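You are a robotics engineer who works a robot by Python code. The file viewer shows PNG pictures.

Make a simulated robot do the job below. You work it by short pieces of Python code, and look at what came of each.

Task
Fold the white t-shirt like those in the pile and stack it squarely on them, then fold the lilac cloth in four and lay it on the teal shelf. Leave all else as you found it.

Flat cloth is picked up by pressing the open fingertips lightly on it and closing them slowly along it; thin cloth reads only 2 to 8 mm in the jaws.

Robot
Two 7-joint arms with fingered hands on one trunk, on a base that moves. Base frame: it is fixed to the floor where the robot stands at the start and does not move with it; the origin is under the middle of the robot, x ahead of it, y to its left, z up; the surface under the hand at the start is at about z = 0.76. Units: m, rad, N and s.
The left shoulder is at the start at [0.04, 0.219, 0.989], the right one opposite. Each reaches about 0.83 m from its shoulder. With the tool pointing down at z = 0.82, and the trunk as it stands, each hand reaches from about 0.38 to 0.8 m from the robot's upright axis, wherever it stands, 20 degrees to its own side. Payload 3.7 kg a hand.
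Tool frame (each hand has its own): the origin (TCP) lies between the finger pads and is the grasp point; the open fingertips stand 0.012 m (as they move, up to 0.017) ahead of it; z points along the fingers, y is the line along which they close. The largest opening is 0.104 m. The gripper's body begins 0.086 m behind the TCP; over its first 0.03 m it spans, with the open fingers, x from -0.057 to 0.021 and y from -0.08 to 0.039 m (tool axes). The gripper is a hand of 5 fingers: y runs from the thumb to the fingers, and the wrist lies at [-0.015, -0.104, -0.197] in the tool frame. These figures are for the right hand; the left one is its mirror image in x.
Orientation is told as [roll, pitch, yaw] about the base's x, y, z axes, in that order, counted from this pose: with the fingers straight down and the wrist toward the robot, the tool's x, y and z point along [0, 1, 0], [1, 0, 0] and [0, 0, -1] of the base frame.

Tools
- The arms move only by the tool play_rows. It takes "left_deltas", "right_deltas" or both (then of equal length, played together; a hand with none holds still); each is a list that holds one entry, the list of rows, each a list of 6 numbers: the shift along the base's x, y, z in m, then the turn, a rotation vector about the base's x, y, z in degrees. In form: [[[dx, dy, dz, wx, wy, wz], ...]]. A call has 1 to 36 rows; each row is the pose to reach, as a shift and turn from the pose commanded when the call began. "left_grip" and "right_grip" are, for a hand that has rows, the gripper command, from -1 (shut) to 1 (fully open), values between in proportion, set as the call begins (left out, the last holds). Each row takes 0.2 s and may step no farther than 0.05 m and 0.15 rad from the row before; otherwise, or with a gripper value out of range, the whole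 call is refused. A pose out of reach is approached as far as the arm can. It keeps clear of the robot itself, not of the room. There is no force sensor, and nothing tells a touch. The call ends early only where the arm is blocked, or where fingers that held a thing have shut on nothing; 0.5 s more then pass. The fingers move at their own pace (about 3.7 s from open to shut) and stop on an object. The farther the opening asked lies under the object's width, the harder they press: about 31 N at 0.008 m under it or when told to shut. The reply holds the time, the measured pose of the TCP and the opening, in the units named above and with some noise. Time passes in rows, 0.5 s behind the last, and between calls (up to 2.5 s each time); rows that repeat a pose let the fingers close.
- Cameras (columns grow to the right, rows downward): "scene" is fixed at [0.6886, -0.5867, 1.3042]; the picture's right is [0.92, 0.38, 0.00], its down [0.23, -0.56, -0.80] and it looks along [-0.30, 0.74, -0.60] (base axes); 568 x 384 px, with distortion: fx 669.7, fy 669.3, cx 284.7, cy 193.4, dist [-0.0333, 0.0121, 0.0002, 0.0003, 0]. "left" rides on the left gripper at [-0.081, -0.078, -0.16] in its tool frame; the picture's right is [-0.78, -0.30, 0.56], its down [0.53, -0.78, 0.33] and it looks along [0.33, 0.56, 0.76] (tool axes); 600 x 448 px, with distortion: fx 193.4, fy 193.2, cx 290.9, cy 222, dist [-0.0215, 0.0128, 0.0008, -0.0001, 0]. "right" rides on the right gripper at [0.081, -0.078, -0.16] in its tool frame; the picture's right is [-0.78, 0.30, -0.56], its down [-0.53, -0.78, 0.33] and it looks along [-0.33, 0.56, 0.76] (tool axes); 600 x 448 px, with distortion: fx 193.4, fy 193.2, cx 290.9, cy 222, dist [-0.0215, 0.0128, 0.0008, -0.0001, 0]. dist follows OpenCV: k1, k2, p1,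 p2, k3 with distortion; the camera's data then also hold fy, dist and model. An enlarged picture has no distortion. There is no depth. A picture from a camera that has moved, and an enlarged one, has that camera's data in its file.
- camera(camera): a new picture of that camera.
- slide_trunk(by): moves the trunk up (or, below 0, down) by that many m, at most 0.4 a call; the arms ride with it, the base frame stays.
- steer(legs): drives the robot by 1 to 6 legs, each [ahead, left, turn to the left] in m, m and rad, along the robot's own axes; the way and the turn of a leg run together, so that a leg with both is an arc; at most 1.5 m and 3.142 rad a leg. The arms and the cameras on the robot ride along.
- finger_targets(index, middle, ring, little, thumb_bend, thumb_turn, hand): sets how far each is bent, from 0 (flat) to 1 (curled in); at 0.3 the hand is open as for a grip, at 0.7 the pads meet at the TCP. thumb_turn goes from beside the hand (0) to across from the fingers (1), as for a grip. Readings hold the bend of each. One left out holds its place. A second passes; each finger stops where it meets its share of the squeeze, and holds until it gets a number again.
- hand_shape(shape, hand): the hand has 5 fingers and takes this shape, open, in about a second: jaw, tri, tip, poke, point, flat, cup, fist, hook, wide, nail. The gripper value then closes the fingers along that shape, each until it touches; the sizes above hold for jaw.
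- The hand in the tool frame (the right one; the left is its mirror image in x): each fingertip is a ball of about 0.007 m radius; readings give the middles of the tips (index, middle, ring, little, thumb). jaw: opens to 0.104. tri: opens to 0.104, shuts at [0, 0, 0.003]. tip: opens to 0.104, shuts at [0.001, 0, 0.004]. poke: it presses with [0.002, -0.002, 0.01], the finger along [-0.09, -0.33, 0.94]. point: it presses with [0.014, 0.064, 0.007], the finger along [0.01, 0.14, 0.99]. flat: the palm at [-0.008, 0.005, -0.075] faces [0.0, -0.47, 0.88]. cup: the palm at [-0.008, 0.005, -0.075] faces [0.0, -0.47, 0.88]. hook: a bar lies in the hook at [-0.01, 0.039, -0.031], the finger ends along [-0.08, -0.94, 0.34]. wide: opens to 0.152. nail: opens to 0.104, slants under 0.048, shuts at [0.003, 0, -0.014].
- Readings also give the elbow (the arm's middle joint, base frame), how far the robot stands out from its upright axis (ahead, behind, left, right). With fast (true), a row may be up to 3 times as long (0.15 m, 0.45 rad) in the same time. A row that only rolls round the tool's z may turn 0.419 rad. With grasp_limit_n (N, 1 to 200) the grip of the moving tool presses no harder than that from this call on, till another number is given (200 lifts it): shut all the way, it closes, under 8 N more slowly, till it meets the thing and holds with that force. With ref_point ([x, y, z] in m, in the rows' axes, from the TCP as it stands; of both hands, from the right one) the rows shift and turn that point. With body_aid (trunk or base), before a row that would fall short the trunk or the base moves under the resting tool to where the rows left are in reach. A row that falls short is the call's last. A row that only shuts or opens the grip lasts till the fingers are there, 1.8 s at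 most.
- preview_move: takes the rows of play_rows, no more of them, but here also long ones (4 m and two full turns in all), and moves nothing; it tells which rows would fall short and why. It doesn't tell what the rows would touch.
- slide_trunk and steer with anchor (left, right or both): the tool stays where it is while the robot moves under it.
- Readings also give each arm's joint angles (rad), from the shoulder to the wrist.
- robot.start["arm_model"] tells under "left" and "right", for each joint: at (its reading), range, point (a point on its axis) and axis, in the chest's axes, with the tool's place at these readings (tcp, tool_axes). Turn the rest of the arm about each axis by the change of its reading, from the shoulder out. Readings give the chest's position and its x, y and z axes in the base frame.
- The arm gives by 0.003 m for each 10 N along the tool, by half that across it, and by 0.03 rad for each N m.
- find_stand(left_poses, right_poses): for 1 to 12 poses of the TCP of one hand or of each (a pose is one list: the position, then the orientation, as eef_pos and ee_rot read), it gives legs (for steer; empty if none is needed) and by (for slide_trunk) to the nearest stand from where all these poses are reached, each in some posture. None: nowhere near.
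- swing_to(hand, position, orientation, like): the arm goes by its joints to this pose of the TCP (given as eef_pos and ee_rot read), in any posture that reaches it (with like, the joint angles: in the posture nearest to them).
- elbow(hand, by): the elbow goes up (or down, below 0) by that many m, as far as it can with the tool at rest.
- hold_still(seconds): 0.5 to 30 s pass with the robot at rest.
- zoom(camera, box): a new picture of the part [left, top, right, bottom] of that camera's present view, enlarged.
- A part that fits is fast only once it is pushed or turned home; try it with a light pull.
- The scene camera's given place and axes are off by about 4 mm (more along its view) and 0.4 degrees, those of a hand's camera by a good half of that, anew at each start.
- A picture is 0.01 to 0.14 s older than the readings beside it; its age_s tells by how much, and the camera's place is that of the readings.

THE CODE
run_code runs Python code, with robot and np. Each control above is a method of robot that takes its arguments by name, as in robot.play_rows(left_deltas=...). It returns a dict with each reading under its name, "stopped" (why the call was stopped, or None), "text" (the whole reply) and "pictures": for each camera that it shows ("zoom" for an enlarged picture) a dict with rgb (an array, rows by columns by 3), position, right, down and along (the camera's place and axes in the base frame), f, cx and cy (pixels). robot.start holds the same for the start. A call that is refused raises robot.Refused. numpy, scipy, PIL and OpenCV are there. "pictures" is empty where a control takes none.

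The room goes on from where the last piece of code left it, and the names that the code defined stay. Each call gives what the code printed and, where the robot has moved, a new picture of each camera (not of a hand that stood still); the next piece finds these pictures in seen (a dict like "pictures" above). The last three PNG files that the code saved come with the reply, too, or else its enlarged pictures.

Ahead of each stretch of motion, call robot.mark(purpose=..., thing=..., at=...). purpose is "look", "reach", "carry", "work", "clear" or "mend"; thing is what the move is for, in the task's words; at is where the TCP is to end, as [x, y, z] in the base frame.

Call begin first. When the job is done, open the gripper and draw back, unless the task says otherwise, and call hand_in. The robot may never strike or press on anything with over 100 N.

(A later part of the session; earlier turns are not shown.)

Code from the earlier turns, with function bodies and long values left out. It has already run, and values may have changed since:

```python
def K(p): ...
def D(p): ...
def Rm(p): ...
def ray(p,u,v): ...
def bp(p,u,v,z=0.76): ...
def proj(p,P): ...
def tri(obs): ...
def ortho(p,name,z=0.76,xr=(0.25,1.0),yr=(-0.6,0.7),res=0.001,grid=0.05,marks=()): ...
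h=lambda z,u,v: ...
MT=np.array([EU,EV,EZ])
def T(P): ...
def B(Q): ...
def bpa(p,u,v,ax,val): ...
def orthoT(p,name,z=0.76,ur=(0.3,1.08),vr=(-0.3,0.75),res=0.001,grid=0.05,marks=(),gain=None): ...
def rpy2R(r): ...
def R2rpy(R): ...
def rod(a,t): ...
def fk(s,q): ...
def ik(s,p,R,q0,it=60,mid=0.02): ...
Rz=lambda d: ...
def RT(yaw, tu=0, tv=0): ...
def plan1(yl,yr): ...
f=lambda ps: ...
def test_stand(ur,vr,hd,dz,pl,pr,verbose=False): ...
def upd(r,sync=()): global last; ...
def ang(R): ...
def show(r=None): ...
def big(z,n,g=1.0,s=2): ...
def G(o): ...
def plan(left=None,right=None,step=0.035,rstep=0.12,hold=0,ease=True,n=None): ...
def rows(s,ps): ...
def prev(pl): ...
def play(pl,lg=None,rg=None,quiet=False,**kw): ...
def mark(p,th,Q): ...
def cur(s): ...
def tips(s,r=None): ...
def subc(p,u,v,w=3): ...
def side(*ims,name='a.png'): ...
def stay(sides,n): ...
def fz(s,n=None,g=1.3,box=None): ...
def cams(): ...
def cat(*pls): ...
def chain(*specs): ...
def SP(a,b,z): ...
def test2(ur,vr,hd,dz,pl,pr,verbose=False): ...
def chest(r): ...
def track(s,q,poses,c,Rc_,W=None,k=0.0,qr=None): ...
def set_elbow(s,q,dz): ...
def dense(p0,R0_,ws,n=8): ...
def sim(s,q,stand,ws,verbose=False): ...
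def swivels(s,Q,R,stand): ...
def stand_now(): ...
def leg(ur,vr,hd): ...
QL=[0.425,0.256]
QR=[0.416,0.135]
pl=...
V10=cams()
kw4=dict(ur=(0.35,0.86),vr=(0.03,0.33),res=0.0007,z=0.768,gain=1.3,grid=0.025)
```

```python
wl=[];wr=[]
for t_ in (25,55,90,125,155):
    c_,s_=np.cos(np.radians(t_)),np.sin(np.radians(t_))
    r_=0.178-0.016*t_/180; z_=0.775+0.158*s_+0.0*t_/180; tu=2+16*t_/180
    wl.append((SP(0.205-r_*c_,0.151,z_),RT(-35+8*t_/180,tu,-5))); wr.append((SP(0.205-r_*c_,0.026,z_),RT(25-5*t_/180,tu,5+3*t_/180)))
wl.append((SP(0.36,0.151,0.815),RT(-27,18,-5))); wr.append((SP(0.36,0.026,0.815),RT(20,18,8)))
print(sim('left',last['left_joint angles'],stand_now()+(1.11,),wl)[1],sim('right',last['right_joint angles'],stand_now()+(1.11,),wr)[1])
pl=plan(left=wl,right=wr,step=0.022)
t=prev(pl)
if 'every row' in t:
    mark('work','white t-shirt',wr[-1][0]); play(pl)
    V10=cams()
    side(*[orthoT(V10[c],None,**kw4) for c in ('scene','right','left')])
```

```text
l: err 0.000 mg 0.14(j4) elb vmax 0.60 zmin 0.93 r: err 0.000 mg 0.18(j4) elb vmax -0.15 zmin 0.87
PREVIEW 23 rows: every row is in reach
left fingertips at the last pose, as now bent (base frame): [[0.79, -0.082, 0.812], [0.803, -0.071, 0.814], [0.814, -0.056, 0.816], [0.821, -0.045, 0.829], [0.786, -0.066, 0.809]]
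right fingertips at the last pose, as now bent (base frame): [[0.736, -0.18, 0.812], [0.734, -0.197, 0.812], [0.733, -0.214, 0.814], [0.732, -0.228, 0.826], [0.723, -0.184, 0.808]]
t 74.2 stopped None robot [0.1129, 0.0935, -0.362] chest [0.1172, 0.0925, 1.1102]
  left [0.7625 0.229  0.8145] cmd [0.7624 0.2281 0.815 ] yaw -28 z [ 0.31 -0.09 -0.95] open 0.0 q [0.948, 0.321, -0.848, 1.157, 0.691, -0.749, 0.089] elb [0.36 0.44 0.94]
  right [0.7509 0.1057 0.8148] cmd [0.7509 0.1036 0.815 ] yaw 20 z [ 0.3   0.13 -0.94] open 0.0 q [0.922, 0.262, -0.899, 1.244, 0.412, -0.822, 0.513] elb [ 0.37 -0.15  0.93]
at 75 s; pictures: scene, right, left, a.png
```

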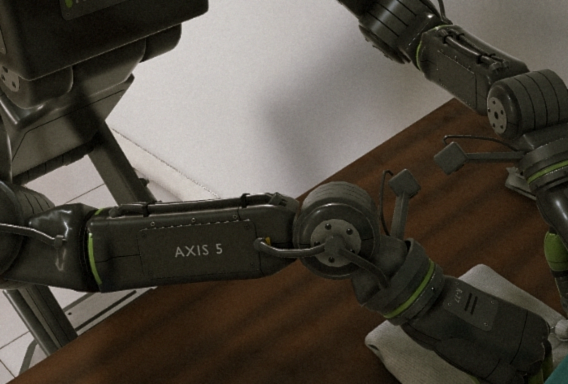

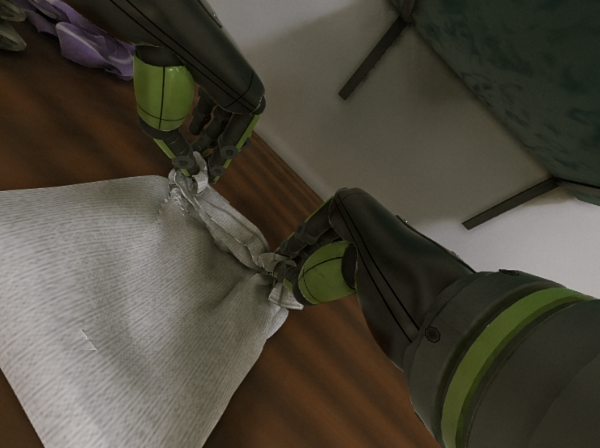

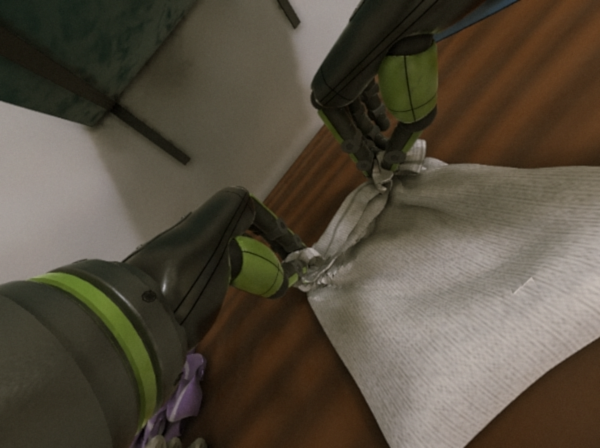

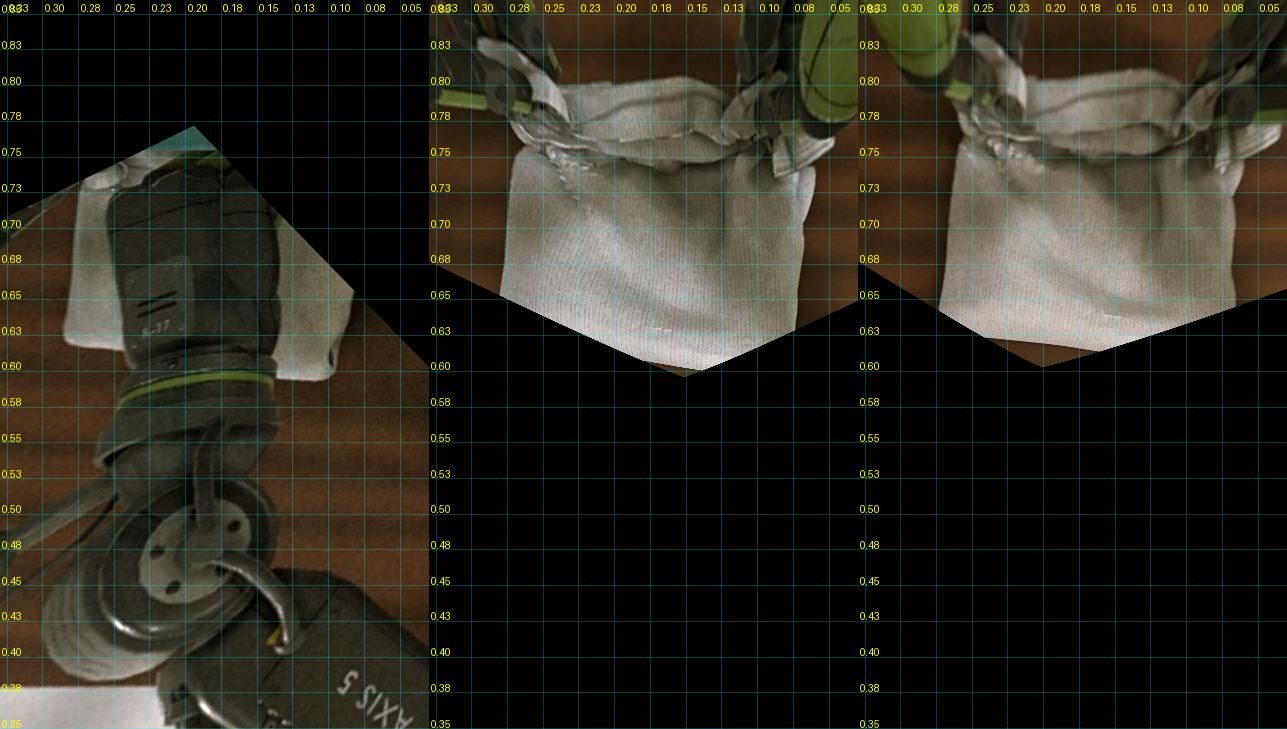

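```python
mark('work','white t-shirt',SP(0.362,0.026,0.797))
play(plan(left=[(SP(0.361,0.150,0.797),RT(-27,12,-5))],right=[(SP(0.362,0.028,0.797),RT(20,12,8))],n=2,ease=False),quiet=True)
pl=chain(dict(left=[(SP(0.374,0.147,0.799),None)],right=[(SP(0.375,0.031,0.799),None)],n=6,ease=False),
         dict(left=[(SP(0.378,0.15,0.84),None),(SP(0.27,0.165,0.885),RT(-25,6,-7))],right=[(SP(0.378,0.028,0.84),None),(SP(0.27,0.01,0.885),RT(18,6,8))],step=0.03))
mark('clear','white t-shirt',SP(0.27,0.01,0.885)); play(pl,lg=G(0.045),rg=G(0.045))
V11=cams()
kw5=dict(ur=(0.55,0.86),vr=(0.03,0.33),res=0.0006,z=0.775,gain=1.3,grid=0.025)
side(*[orthoT(V11[c],None,**kw5) for c in ('scene','right','left')])
```

```text
t 79.1 stopped None robot [0.1129, 0.0935, -0.362] chest [0.1168, 0.0927, 1.1097]
  left [0.674  0.2521 0.885 ] cmd [0.6741 0.2504 0.885 ] yaw -25 z [ 0.11 -0.12 -0.99] open 0.0451 q [0.979, 0.52, -0.805, 1.573, 0.855, -1.173, 0.302] elb [0.34 0.5  0.96]
  right [0.66   0.0975 0.8852] cmd [0.6598 0.096  0.885 ] yaw 18 z [ 0.11  0.14 -0.98] open 0.0458 q [0.974, 0.387, -0.864, 1.651, 0.611, -1.299, 0.646] elb [ 0.37 -0.19  0.95]
at 79 s; pictures: scene, right, left, a.png
```

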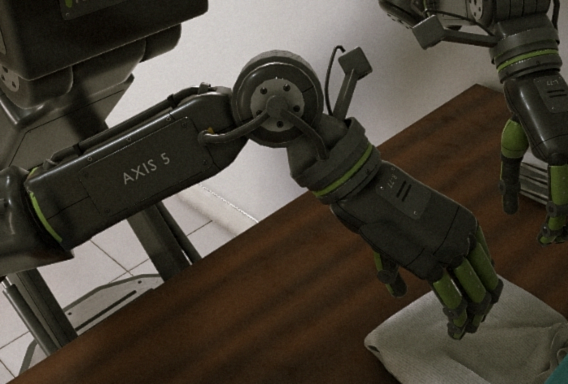

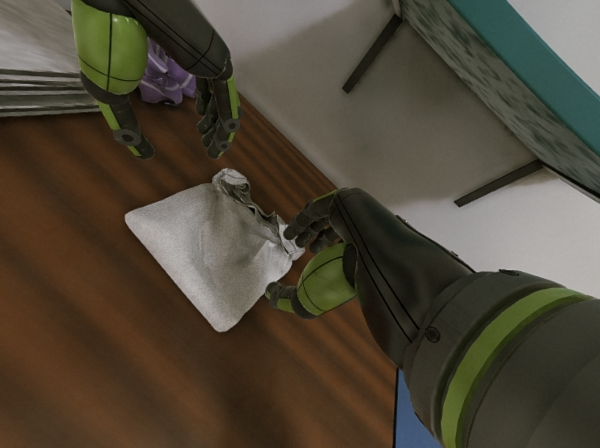

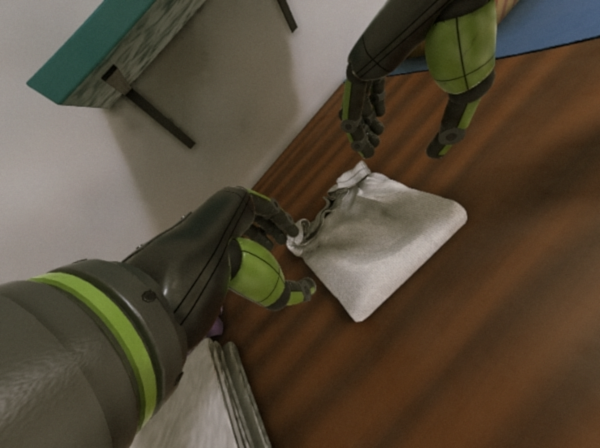

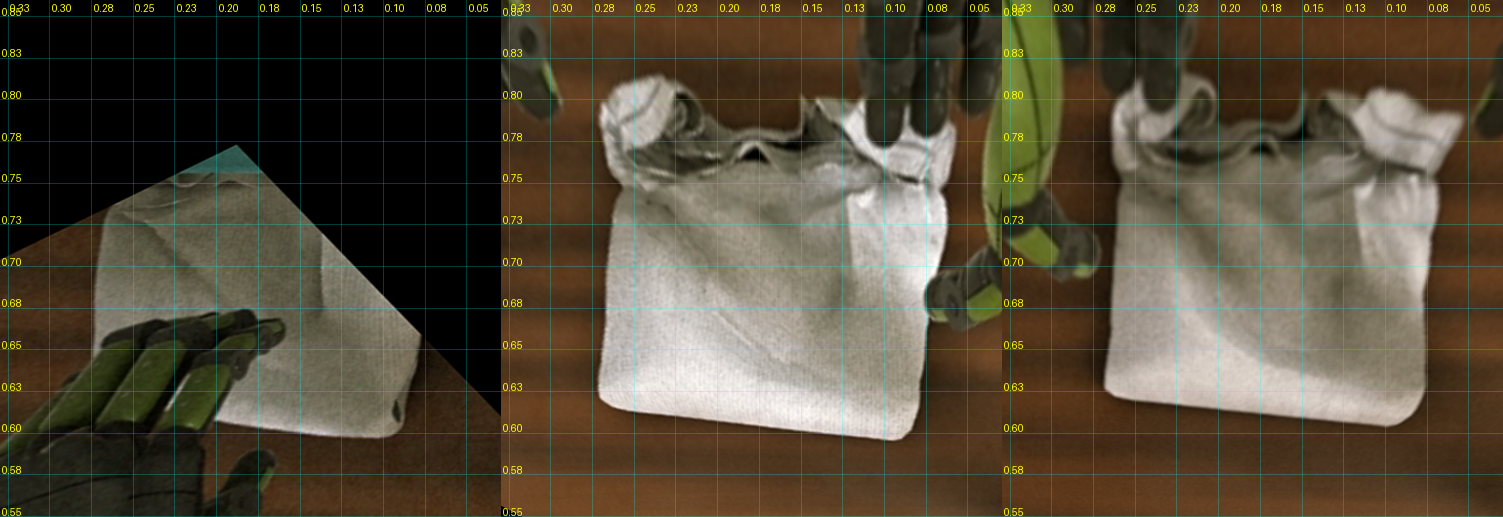

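```python
zA=robot.zoom(camera='right',box=[110,150,330,345])['pictures']['zoom']; big(zA,'a.png',1.6)
zB=robot.zoom(camera='left',box=[270,150,480,330])['pictures']['zoom']; big(zB,'b.png',1.3)
zC=robot.zoom(camera='scene',box=[350,250,568,384])['pictures']['zoom']; big(zC,'c.png',1.6)
for n,o in (('noseL',[(V11['right'],125,216),(V11['left'],359,321)]),('noseR',[(V11['right'],221,332),(V11['left'],467,216),(V11['scene'],365,340)])):
    X,e=tri(o); print(n,T(X),np.round(e,4))
```

```text
noseL [0.6198 0.2639 0.7842] [0.0021 0.0021]
noseR [0.6021 0.0908 0.7785] [0.0052 0.0043 0.0012]
at 79 s; pictures: a.png, b.png, c.png
```

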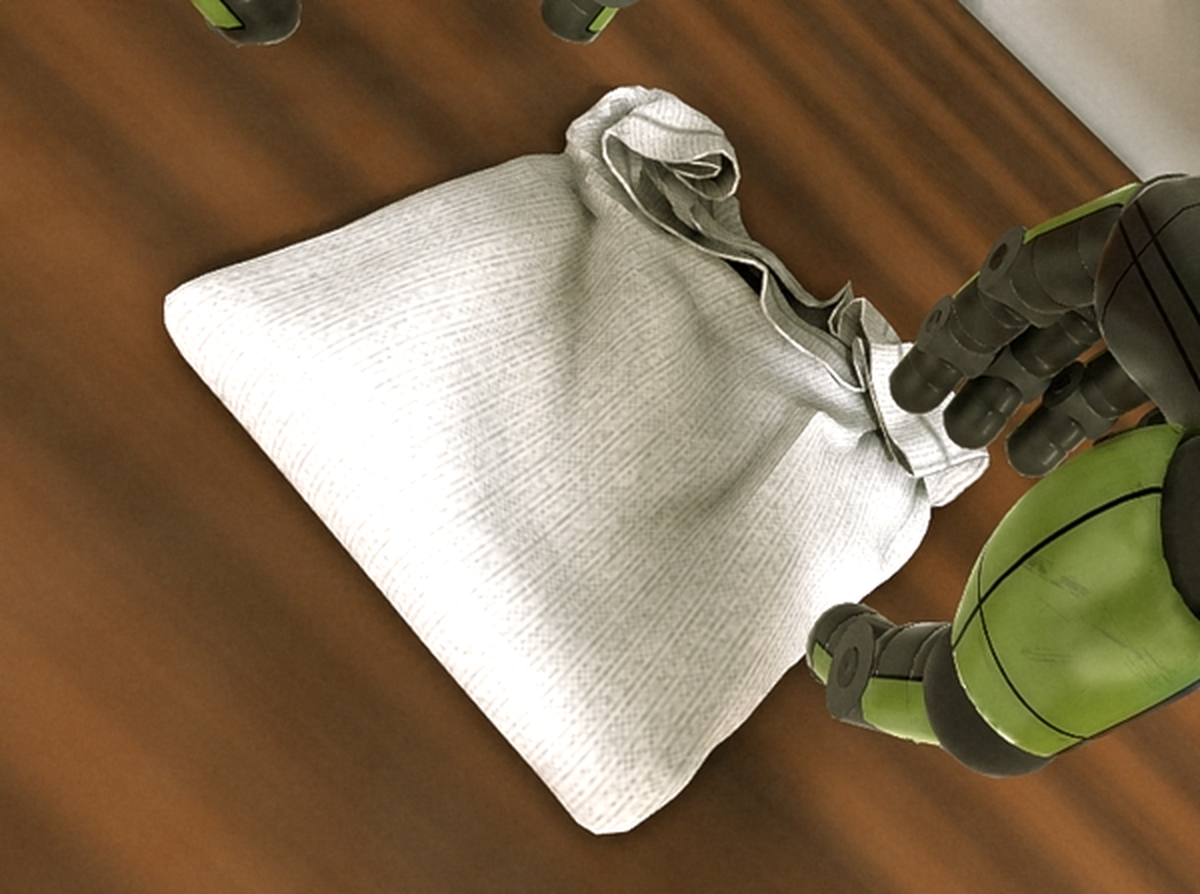

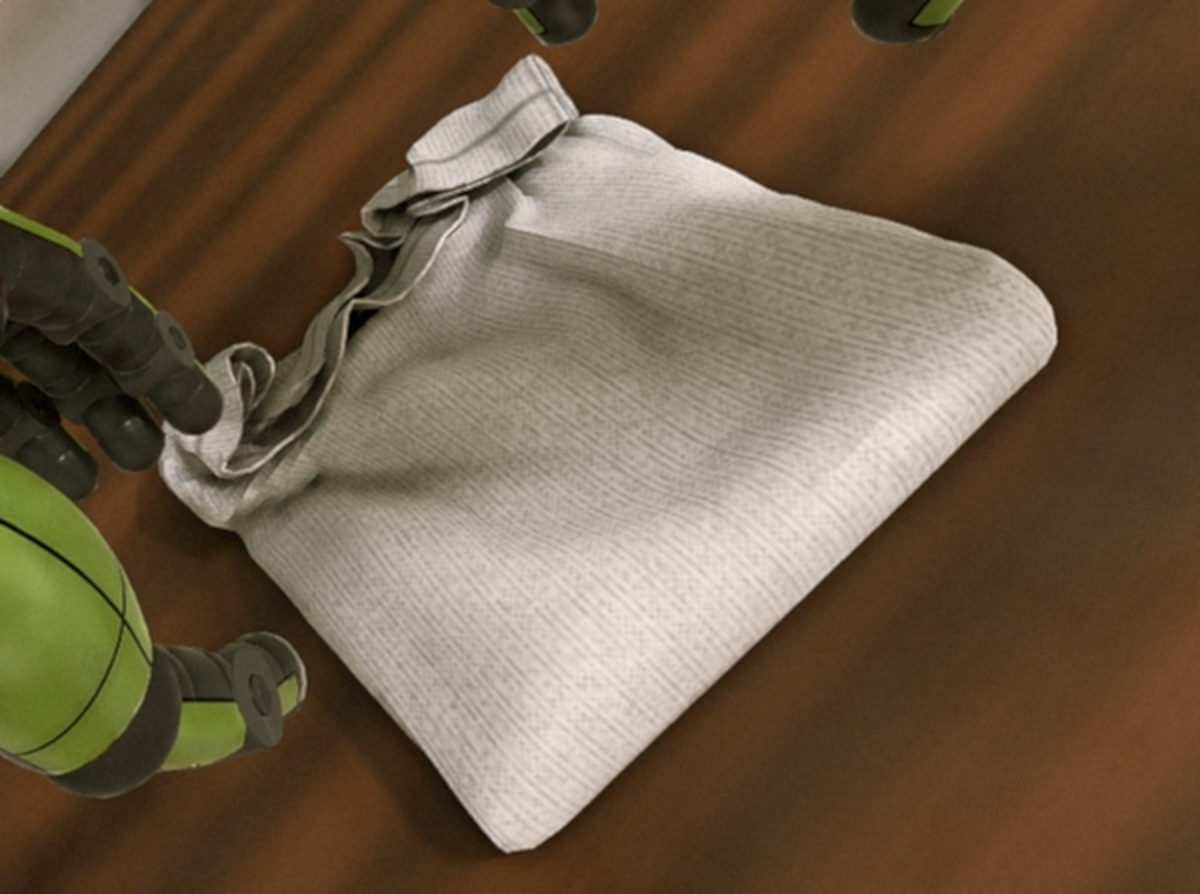

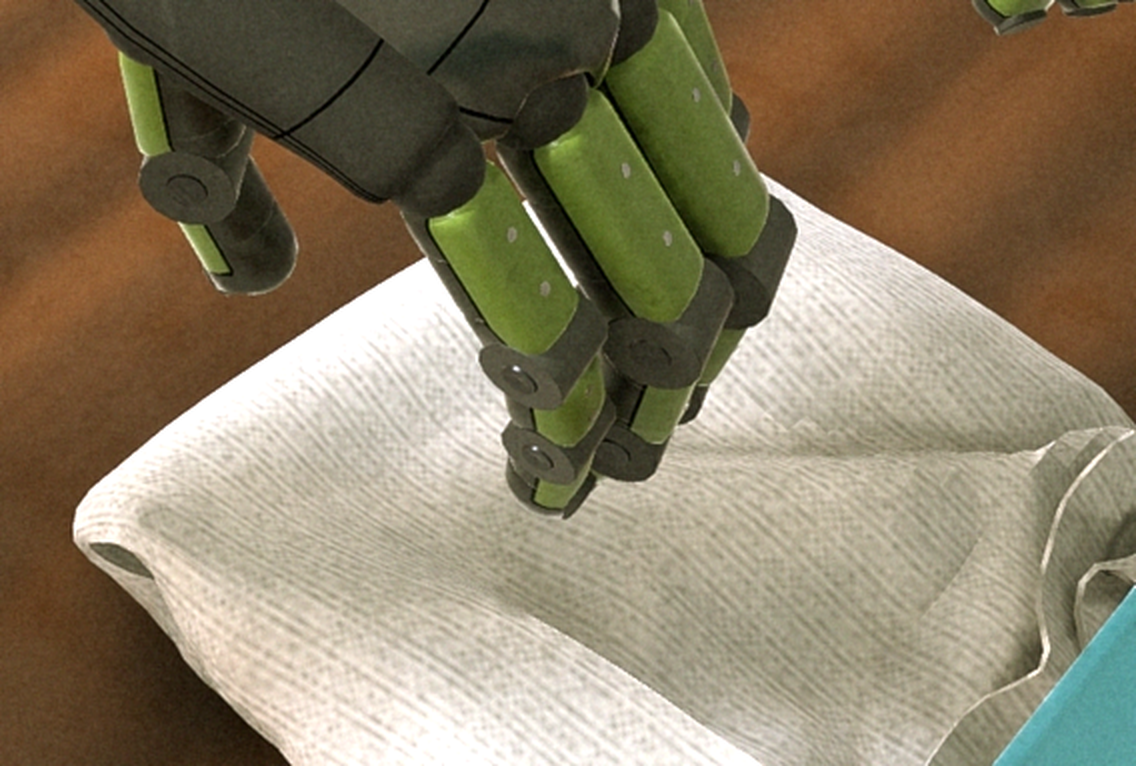

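```python
N0=np.array([0.608,0.1775]); bn=np.radians(6.3); An=np.array([np.cos(bn),-np.sin(bn)]); Bn=np.array([np.sin(bn),np.cos(bn)])
def NP(a,b,z): p=N0+a*An+b*Bn; return [p[0],p[1],z]
stA=stand_now()+(1.11,)
pkL=[(NP(0.024,0.052,0.778),RT(-6,10,2)),(NP(0.05,0.052,0.90),RT(-6,18,2)),(NP(0.03,0.052,0.985),RT(-6,28,2))]
pkR=[(NP(0.024,-0.062,0.778),RT(27,10,20)),(NP(0.05,-0.062,0.90),RT(27,18,20)),(NP(0.03,-0.062,0.985),RT(27,28,20))]
qa,t=sim('left',last['left_joint angles'],stA,pkL,True); print(t)
qb,t=sim('right',last['right_joint angles'],stA,pkR,True); print(t)
plL=[([0.545,0.584,1.07],RT(0,30,2)),([0.65,0.584,0.95],RT(0,18,2)),([0.735,0.584,0.85],RT(0,8,2))]
plR=[([0.545,0.47,1.07],RT(33,30,20)),([0.65,0.47,0.95],RT(33,18,20)),([0.735,0.47,0.85],RT(33,8,20))]
for de in (0,-0.05):
  q1=set_elbow('left',qa,de)
  for st in ((0.12,0.17,15,1.2),(0.14,0.16,20,1.2),(0.14,0.2,12,1.2),(0.12,0.2,15,1.17)):
    print(de,st,sim('left',q1,st,plL)[1],sim('right',qb,st,plR)[1])
```

```text
[ 0.75  0.4  -0.95  1.66  0.22 -1.26  0.81] [0.31 0.46 0.9 ] [0.5  0.25 0.96] 0.0
   [ 0.92  0.39 -0.88  1.76  0.26 -1.4   0.77] [0.35 0.46 0.94] [0.51 0.24 1.06] 0.0
   [ 0.99  0.42 -0.85  1.97  0.2  -1.5   0.79] [0.35 0.47 0.96] [0.46 0.25 1.11] 0.0
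l: err 0.000 mg 0.51(j6) elb vmax 0.50 zmin 0.90
   [ 0.66  0.48 -0.89  1.65  0.58 -0.77  0.53] [ 0.3  -0.22  0.89] [ 0.51 -0.01  0.93] 0.0
   [ 0.82  0.49 -0.81  1.78  0.58 -0.94  0.58] [ 0.34 -0.22  0.93] [ 0.51 -0.01  1.03] 0.0
   [ 0.87  0.49 -0.77  1.99  0.45 -1.06  0.66] [ 0.34 -0.22  0.94] [ 0.47 -0.    1.09] 0.0
r: err 0.000 mg 0.53(j4) elb vmax -0.19 zmin 0.89
0 (0.12, 0.17, 15, 1.2) l: err 0.000 mg 0.34(j4) elb vmax 0.70 zmin 1.04 r: err 0.000 mg 0.22(j2) elb vmax 0.11 zmin 1.01
0 (0.14, 0.16, 20, 1.2) l: err 0.000 mg 0.37(j4) elb vmax 0.68 zmin 1.04 r: err 0.000 mg 0.27(j2) elb vmax 0.11 zmin 1.00
0 (0.14, 0.2, 12, 1.2) l: err 0.000 mg 0.19(j4) elb vmax 0.74 zmin 1.03 r: err 0.000 mg 0.25(j2) elb vmax 0.11 zmin 1.00
0 (0.12, 0.2, 15, 1.17) l: err 0.000 mg 0.29(j4) elb vmax 0.72 zmin 1.01 r: err 0.000 mg 0.30(j2) elb vmax 0.12 zmin 0.98
-0.05 (0.12, 0.17, 15, 1.2) l: err 0.000 mg 0.34(j4) elb vmax 0.64 zmin 0.99 r: err 0.000 mg 0.22(j2) elb vmax 0.11 zmin 1.01
-0.05 (0.14, 0.16, 20, 1.2) l: err 0.000 mg 0.37(j4) elb vmax 0.63 zmin 0.99 r: err 0.000 mg 0.27(j2) elb vmax 0.11 zmin 1.00
-0.05 (0.14, 0.2, 12, 1.2) l: err 0.000 mg 0.19(j4) elb vmax 0.67 zmin 0.98 r: err 0.000 mg 0.25(j2) elb vmax 0.11 zmin 1.00
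-0.05 (0.12, 0.2, 15, 1.17) l: err 0.000 mg 0.29(j4) elb vmax 0.66 zmin 0.96 r: err 0.000 mg 0.30(j2) elb vmax 0.12 zmin 0.98
at 79 s; pictures: none, as the robot has not moved
```

```python
def elbv(s,q,st):
    c=B([st[0],st[1],st[3]]); Rc_=MT.T@Rz(st[2]); x,R,P,A=fk(s,q); return np.round(T(Rc_@P[3]+c),2),np.round(T(Rc_@x+c),2),np.round(P[3],2)
for de in (-0.04,-0.08,-0.3):
  q1=set_elbow('left',qa,de); print('de',de,np.round(q1,2),np.round(fk('left',q1)[2][3],3))
  for st in ((0.14,0.15,22,1.19),(0.15,0.13,28,1.19),(0.17,0.15,32,1.19),(0.17,0.10,35,1.17),(0.17,0.12,28,1.19)):
    print('  ',st,elbv('left',q1,st)[:2],sim('left',q1,st,plL)[1],sim('right',qb,st,plR)[1])
```

```text
de -0.04 [ 0.85  0.29 -0.67  1.97  0.1  -1.53  0.59] [ 0.281  0.299 -0.19 ]
   (0.14, 0.15, 22, 1.19) (array([0.29, 0.53, 1.  ]), array([0.64, 0.44, 1.06])) l: err 0.000 mg 0.41(j4) elb vmax 0.63 zmin 1.00 r: err 0.000 mg 0.27(j2) elb vmax 0.11 zmin 0.99
   (0.15, 0.13, 28, 1.19) (array([0.26, 0.53, 1.  ]), array([0.62, 0.47, 1.06])) l: err 0.000 mg 0.46(j4) elb vmax 0.61 zmin 1.00 r: err 0.000 mg 0.30(j2) elb vmax 0.12 zmin 0.99
   (0.17, 0.15, 32, 1.19) (array([0.25, 0.55, 1.  ]), array([0.61, 0.53, 1.06])) l: err 0.000 mg 0.46(j4) elb vmax 0.62 zmin 1.00 r: err 0.000 mg 0.20(j6) elb vmax 0.14 zmin 0.97
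   (0.17, 0.1, 35, 1.17) (array([0.23, 0.51, 0.98]), array([0.59, 0.5 , 1.04])) l: err 0.031 mg 0.40(j4) elb vmax 0.57 zmin 0.98 r: err 0.000 mg 0.22(j6) elb vmax 0.14 zmin 0.97
   (0.17, 0.12, 28, 1.19) (array([0.28, 0.52, 1.  ]), array([0.64, 0.46, 1.06])) l: err 0.000 mg 0.45(j4) elb vmax 0.60 zmin 1.00 r: err 0.000 mg 0.24(j2) elb vmax 0.13 zmin 0.98
de -0.08 [ 0.7   0.05 -0.43  1.97 -0.07 -1.53  0.29] [ 0.258  0.227 -0.229]
   (0.14, 0.15, 22, 1.19) (array([0.29, 0.46, 0.96]), array([0.64, 0.44, 1.06])) l: err 0.000 mg 0.41(j4) elb vmax 0.56 zmin 0.95 r: err 0.000 mg 0.27(j2) elb vmax 0.11 zmin 0.99
   (0.15, 0.13, 28, 1.19) (array([0.27, 0.45, 0.96]), array([0.62, 0.47, 1.06])) l: err 0.000 mg 0.43(j2) elb vmax 0.54 zmin 0.95 r: err 0.000 mg 0.30(j2) elb vmax 0.12 zmin 0.99
   (0.17, 0.15, 32, 1.19) (array([0.27, 0.48, 0.96]), array([0.61, 0.53, 1.06])) l: err 0.000 mg 0.38(j2) elb vmax 0.55 zmin 0.95 r: err 0.000 mg 0.20(j6) elb vmax 0.14 zmin 0.97
   (0.17, 0.1, 35, 1.17) (array([0.25, 0.43, 0.94]), array([0.59, 0.5 , 1.04])) l: err 0.230 mg 0.00(j4) elb vmax 0.52 zmin 0.94 r: err 0.000 mg 0.22(j6) elb vmax 0.14 zmin 0.97
   (0.17, 0.12, 28, 1.19) (array([0.29, 0.44, 0.96]), array([0.64, 0.46, 1.06])) l: err 0.000 mg 0.45(j4) elb vmax 0.53 zmin 0.95 r: err 0.000 mg 0.24(j2) elb vmax 0.13 zmin 0.98
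de -0.3 [ 0.63 -0.17 -0.26  1.97 -0.21 -1.5   0.04] [ 0.237  0.161 -0.241]
   (0.14, 0.15, 22, 1.19) (array([0.3 , 0.39, 0.95]), array([0.64, 0.44, 1.06])) l: err 0.000 mg 0.27(j2) elb vmax 0.49 zmin 0.94 r: err 0.000 mg 0.27(j2) elb vmax 0.11 zmin 0.99
   (0.15, 0.13, 28, 1.19) (array([0.28, 0.38, 0.95]), array([0.62, 0.47, 1.06])) l: err 0.000 mg 0.27(j2) elb vmax 0.48 zmin 0.94 r: err 0.000 mg 0.30(j2) elb vmax 0.12 zmin 0.99
   (0.17, 0.15, 32, 1.19) (array([0.29, 0.41, 0.95]), array([0.61, 0.53, 1.06])) l: err 0.000 mg 0.27(j2) elb vmax 0.49 zmin 0.94 r: err 0.000 mg 0.20(j6) elb vmax 0.14 zmin 0.97
   (0.17, 0.1, 35, 1.17) (array([0.27, 0.37, 0.93]), array([0.59, 0.5 , 1.04])) l: err 0.244 mg 0.00(j4) elb vmax 0.47 zmin 0.93 r: err 0.000 mg 0.22(j6) elb vmax 0.14 zmin 0.97
   (0.17, 0.12, 28, 1.19) (array([0.3 , 0.37, 0.95]), array([0.64, 0.46, 1.06])) l: err 0.000 mg 0.28(j2) elb vmax 0.48 zmin 0.94 r: err 0.000 mg 0.24(j2) elb vmax 0.13 zmin 0.98
at 79 s; pictures: none, as the robot has not moved
```

```python
pl=chain(dict(left=[(NP(0.028,0.056,0.845),pkL[0][1]),(NP(0.021,0.052,0.805),None)],right=[(NP(0.028,-0.066,0.845),pkR[0][1]),(NP(0.021,-0.062,0.805),None)],step=0.025),
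         dict(left=[(NP(0.022,0.052,0.779),None)],right=[(NP(0.022,-0.062,0.779),None)],n=3,ease=False))
t=prev(pl)
if 'every row' in t:
    mark('reach','white t-shirt',NP(0.022,-0.062,0.779)); play(pl,lg=G(0.048),rg=G(0.048))
    for s in ('left','right'): print(s,tips(s))
    side(fz('left'),fz('right',g=1.4))
```

```text
PREVIEW 9 rows: every row is in reach
left fingertips at the last pose, as now bent (base frame): [[0.698, -0.047, 0.78], [0.706, -0.032, 0.781], [0.713, -0.017, 0.785], [0.72, -0.004, 0.798], [0.648, -0.013, 0.771]]
right fingertips at the last pose, as now bent (base frame): [[0.649, -0.12, 0.786], [0.651, -0.137, 0.782], [0.652, -0.154, 0.782], [0.653, -0.171, 0.79], [0.592, -0.129, 0.767]]
t 81.4 stopped None robot [0.1129, 0.0935, -0.362] chest [0.115, 0.093, 1.1087]
  left [0.6348 0.2281 0.7794] cmd [0.6356 0.2268 0.779 ] yaw -6 z [ 0.17  0.03 -0.98] open 0.0469 q [0.773, 0.429, -0.983, 1.695, 0.234, -1.267, 0.848] elb [0.32 0.47 0.91]
  right [0.6233 0.1146 0.7831] cmd [0.6231 0.1135 0.779 ] yaw 25 z [ 0.17  0.34 -0.93] open 0.0476 q [0.651, 0.473, -0.859, 1.682, 0.576, -0.81, 0.525] elb [ 0.3  -0.22  0.89]
left [[0.6657 0.2192 0.7801]
 [0.6663 0.2356 0.7819]
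 [0.6688 0.2522 0.7861]
 [0.6696 0.2673 0.7995]
 [0.6035 0.2317 0.7716]]
right [[0.6472 0.133  0.7898]
 [0.6562 0.1191 0.7867]
 [0.6635 0.1037 0.7856]
 [0.6698 0.0871 0.7945]
 [0.5964 0.1045 0.7703]]
at 82 s; pictures: scene, right, left, a.png
```

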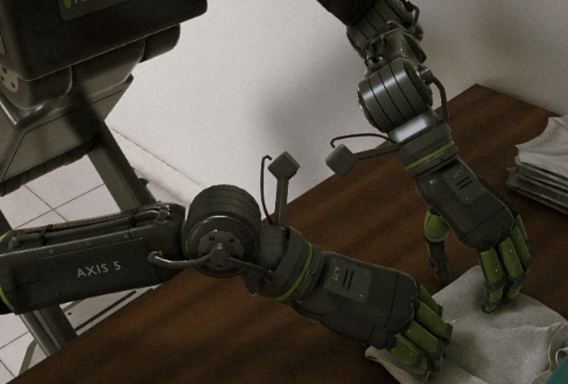

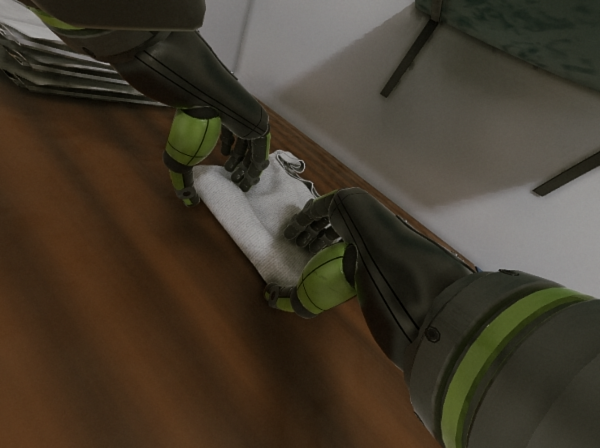

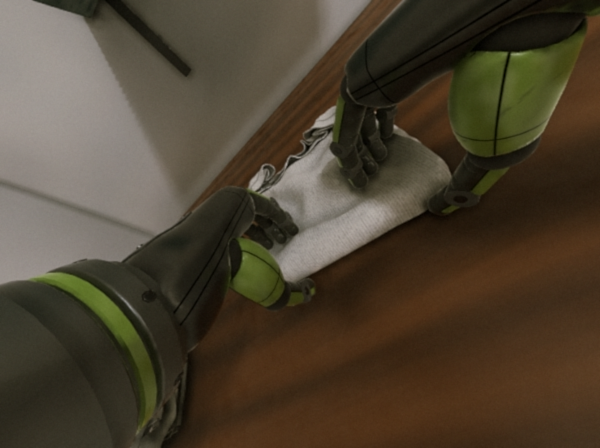

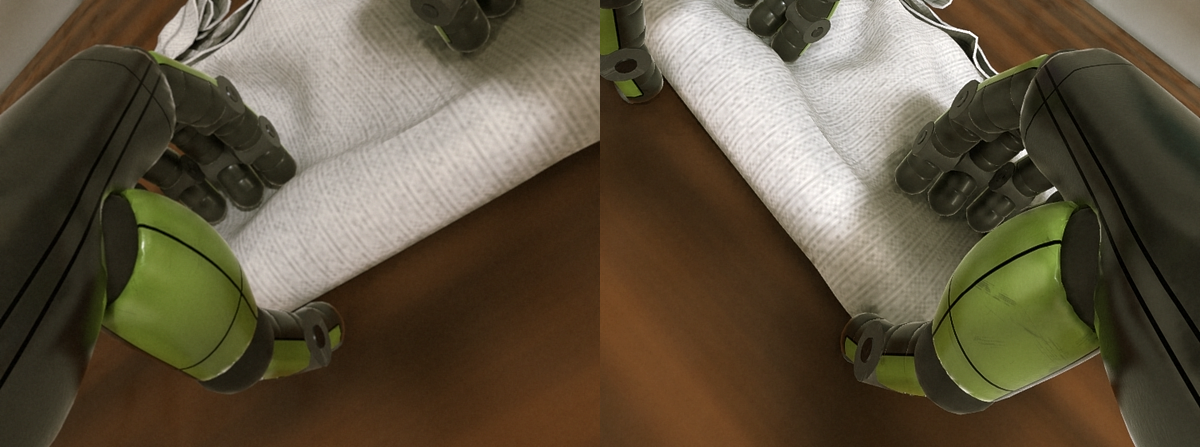

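```python
mark('work','white t-shirt',NP(0.022,-0.062,0.778))
play(plan(left=[(NP(0.022,0.052,0.777),None)],right=[(NP(0.022,-0.062,0.777),None)],n=7,ease=False,hold=3),lg=-1,rg=-1)
for s in ('left','right'): print(s,last[s+'_bend'],tips(s))
side(fz('left'),fz('right',g=1.4))
```

```text
t 86.1 stopped None robot [0.1129, 0.0935, -0.362] chest [0.1149, 0.0935, 1.1086]
  left [0.6361 0.2278 0.7812] cmd [0.6356 0.2268 0.777 ] yaw -6 z [ 0.18  0.03 -0.98] open 0.0 q [0.775, 0.428, -0.981, 1.695, 0.232, -1.265, 0.848] elb [0.32 0.47 0.91]
  right [0.624  0.1163 0.7829] cmd [0.6231 0.1135 0.777 ] yaw 25 z [ 0.18  0.34 -0.92] open 0.0 q [0.648, 0.471, -0.86, 1.679, 0.569, -0.794, 0.52] elb [ 0.3  -0.21  0.89]
left [0.67, 0.7, 0.71, 0.72, 0.67, 1.0] [[0.6423 0.2203 0.7772]
 [0.6423 0.2369 0.7775]
 [0.6403 0.2557 0.7815]
 [0.6394 0.2694 0.7957]
 [0.6239 0.2285 0.7764]]
right [0.66, 0.7, 0.71, 0.72, 0.68, 1.0] [[0.6291 0.1265 0.7828]
 [0.6364 0.1117 0.7776]
 [0.6412 0.0943 0.7768]
 [0.6439 0.0766 0.7846]
 [0.6149 0.1122 0.7762]]
at 86 s; pictures: scene, right, left, a.png
```

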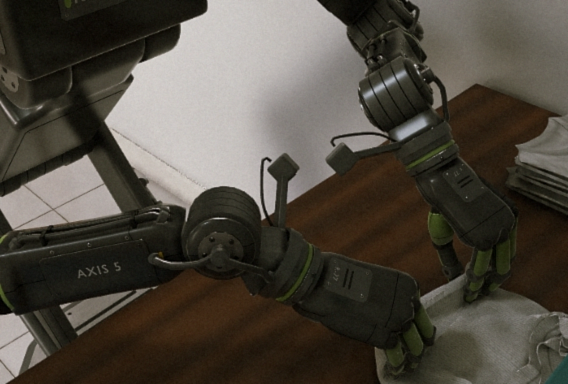

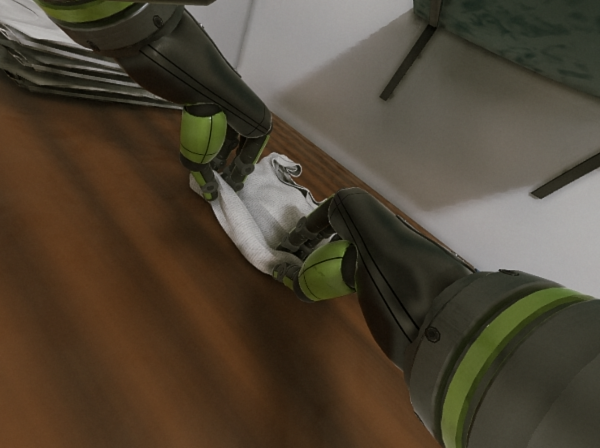

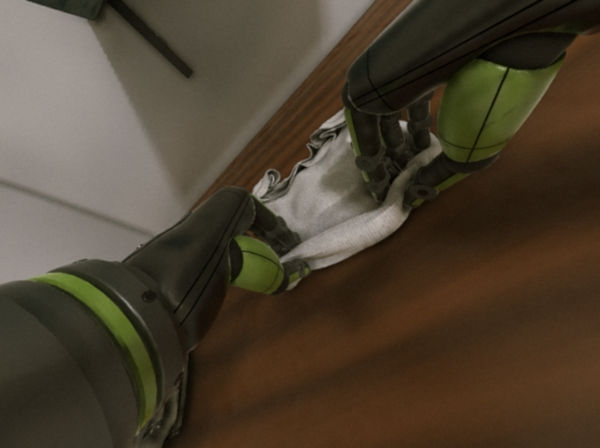

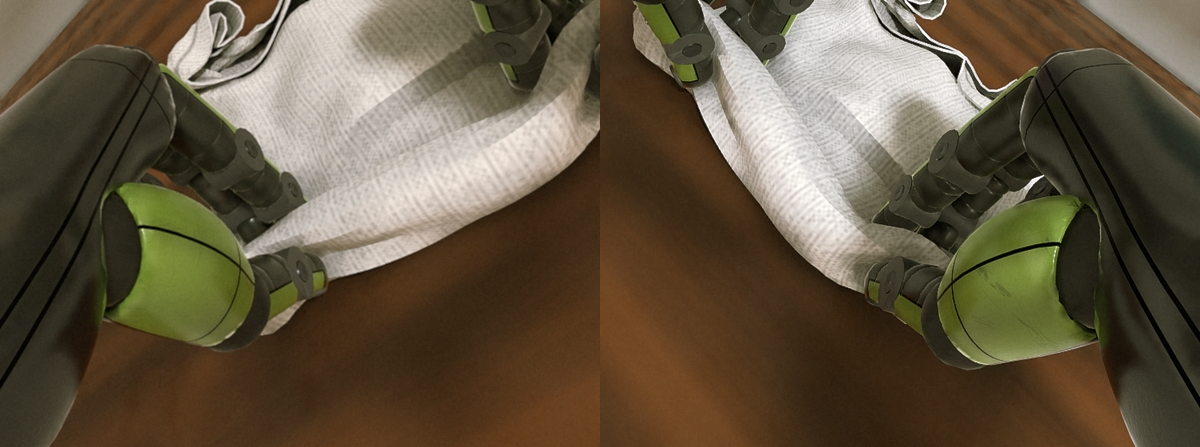

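```python
wl=[(NP(0.05,0.053,0.88),RT(-6,15,2)),(NP(0.04,0.053,0.99),RT(-6,24,2))]
wr=[(NP(0.05,-0.063,0.88),RT(27,15,20)),(NP(0.04,-0.063,0.99),RT(27,24,20))]
pl=plan(left=wl,right=wr,step=0.02)
t=prev(pl)
if 'every row' in t:
    mark('carry','white t-shirt',wr[-1][0]); play(pl)
    side(fz('left',box=[230,150,470,400]),fz('right',g=1.4,box=[110,150,350,400]))
```

```text
PREVIEW 12 rows: every row is in reach
left fingertips at the last pose, as now bent (base frame): [[0.694, -0.045, 0.987], [0.701, -0.029, 0.988], [0.705, -0.011, 0.992], [0.707, 0.003, 1.005], [0.681, -0.031, 0.982]]
right fingertips at the last pose, as now bent (base frame): [[0.644, -0.131, 0.99], [0.646, -0.148, 0.988], [0.643, -0.165, 0.988], [0.637, -0.181, 0.997], [0.627, -0.138, 0.981]]
t 89.5 stopped None robot [0.1129, 0.0935, -0.362] chest [0.1165, 0.0927, 1.1101]
  left [0.6537 0.2268 0.9899] cmd [0.6536 0.2258 0.99  ] yaw -7 z [ 0.4   0.03 -0.91] open 0.0 q [1.07, 0.424, -0.869, 1.904, 0.314, -1.531, 0.794] elb [0.37 0.47 0.98]
  right [0.641  0.112  0.9901] cmd [0.6408 0.1105 0.99  ] yaw 25 z [ 0.4   0.33 -0.86] open 0.0 q [0.925, 0.478, -0.749, 1.937, 0.553, -1.115, 0.627] elb [ 0.36 -0.22  0.95]
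at 90 s; pictures: scene, right, left, a.png
```

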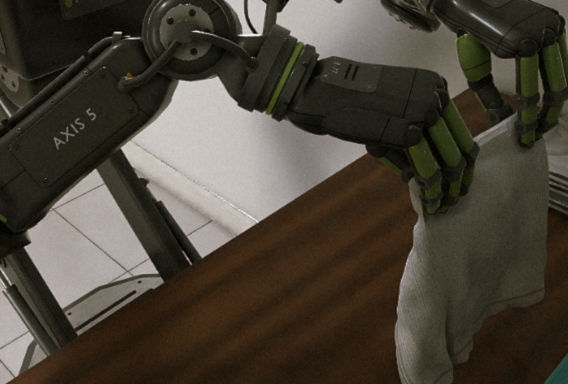

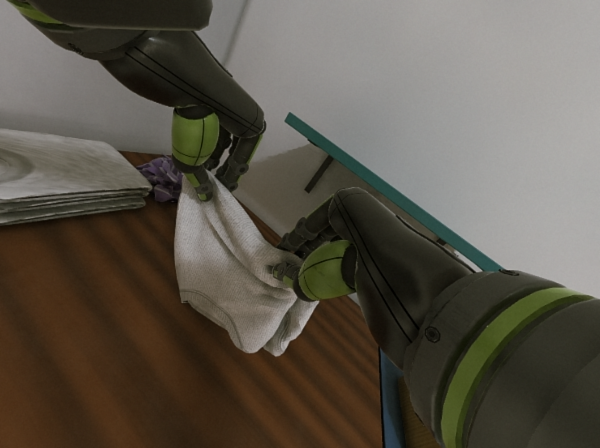

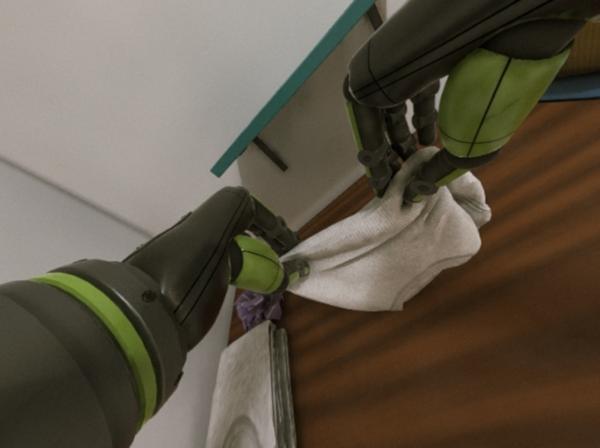

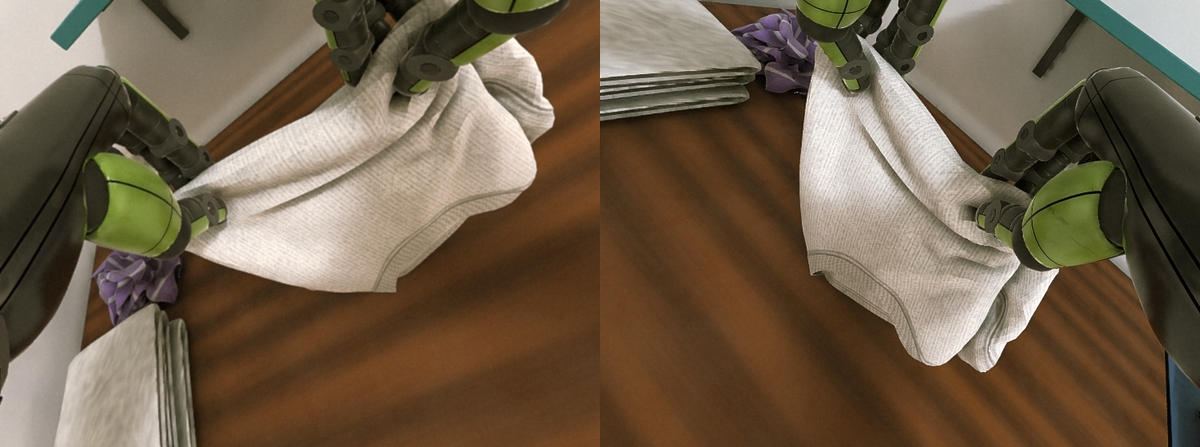

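```python
V12=cams()
zA=robot.zoom(camera='right',box=[160,160,340,370])['pictures']['zoom']; big(zA,'a.png',1.6)
zB=robot.zoom(camera='left',box=[270,130,510,330])['pictures']['zoom']; big(zB,'b.png',1.3)
zC=robot.zoom(camera='scene',box=[350,110,568,384])['pictures']['zoom']; big(zC,'c.png',1.9)
for n,o in (('collar tip L',[(V12['right'],181,301),(V12['left'],403,309)]),('sh R',[(V12['right'],247,352),(V12['left'],479,245)]),('hem R',[(V12['right'],276,356),(V12['left'],491,216)])):
    X,e=tri(o); print(n,T(X),np.round(e,4))
```

```text
collar tip L [0.6506 0.1943 0.804 ] [0.0036 0.0036]
sh R [0.6684 0.0715 0.8093] [0.0053 0.0053]
hem R [0.6963 0.0318 0.8073] [0.0034 0.0034]
at 91 s; pictures: a.png, b.png, c.png
```

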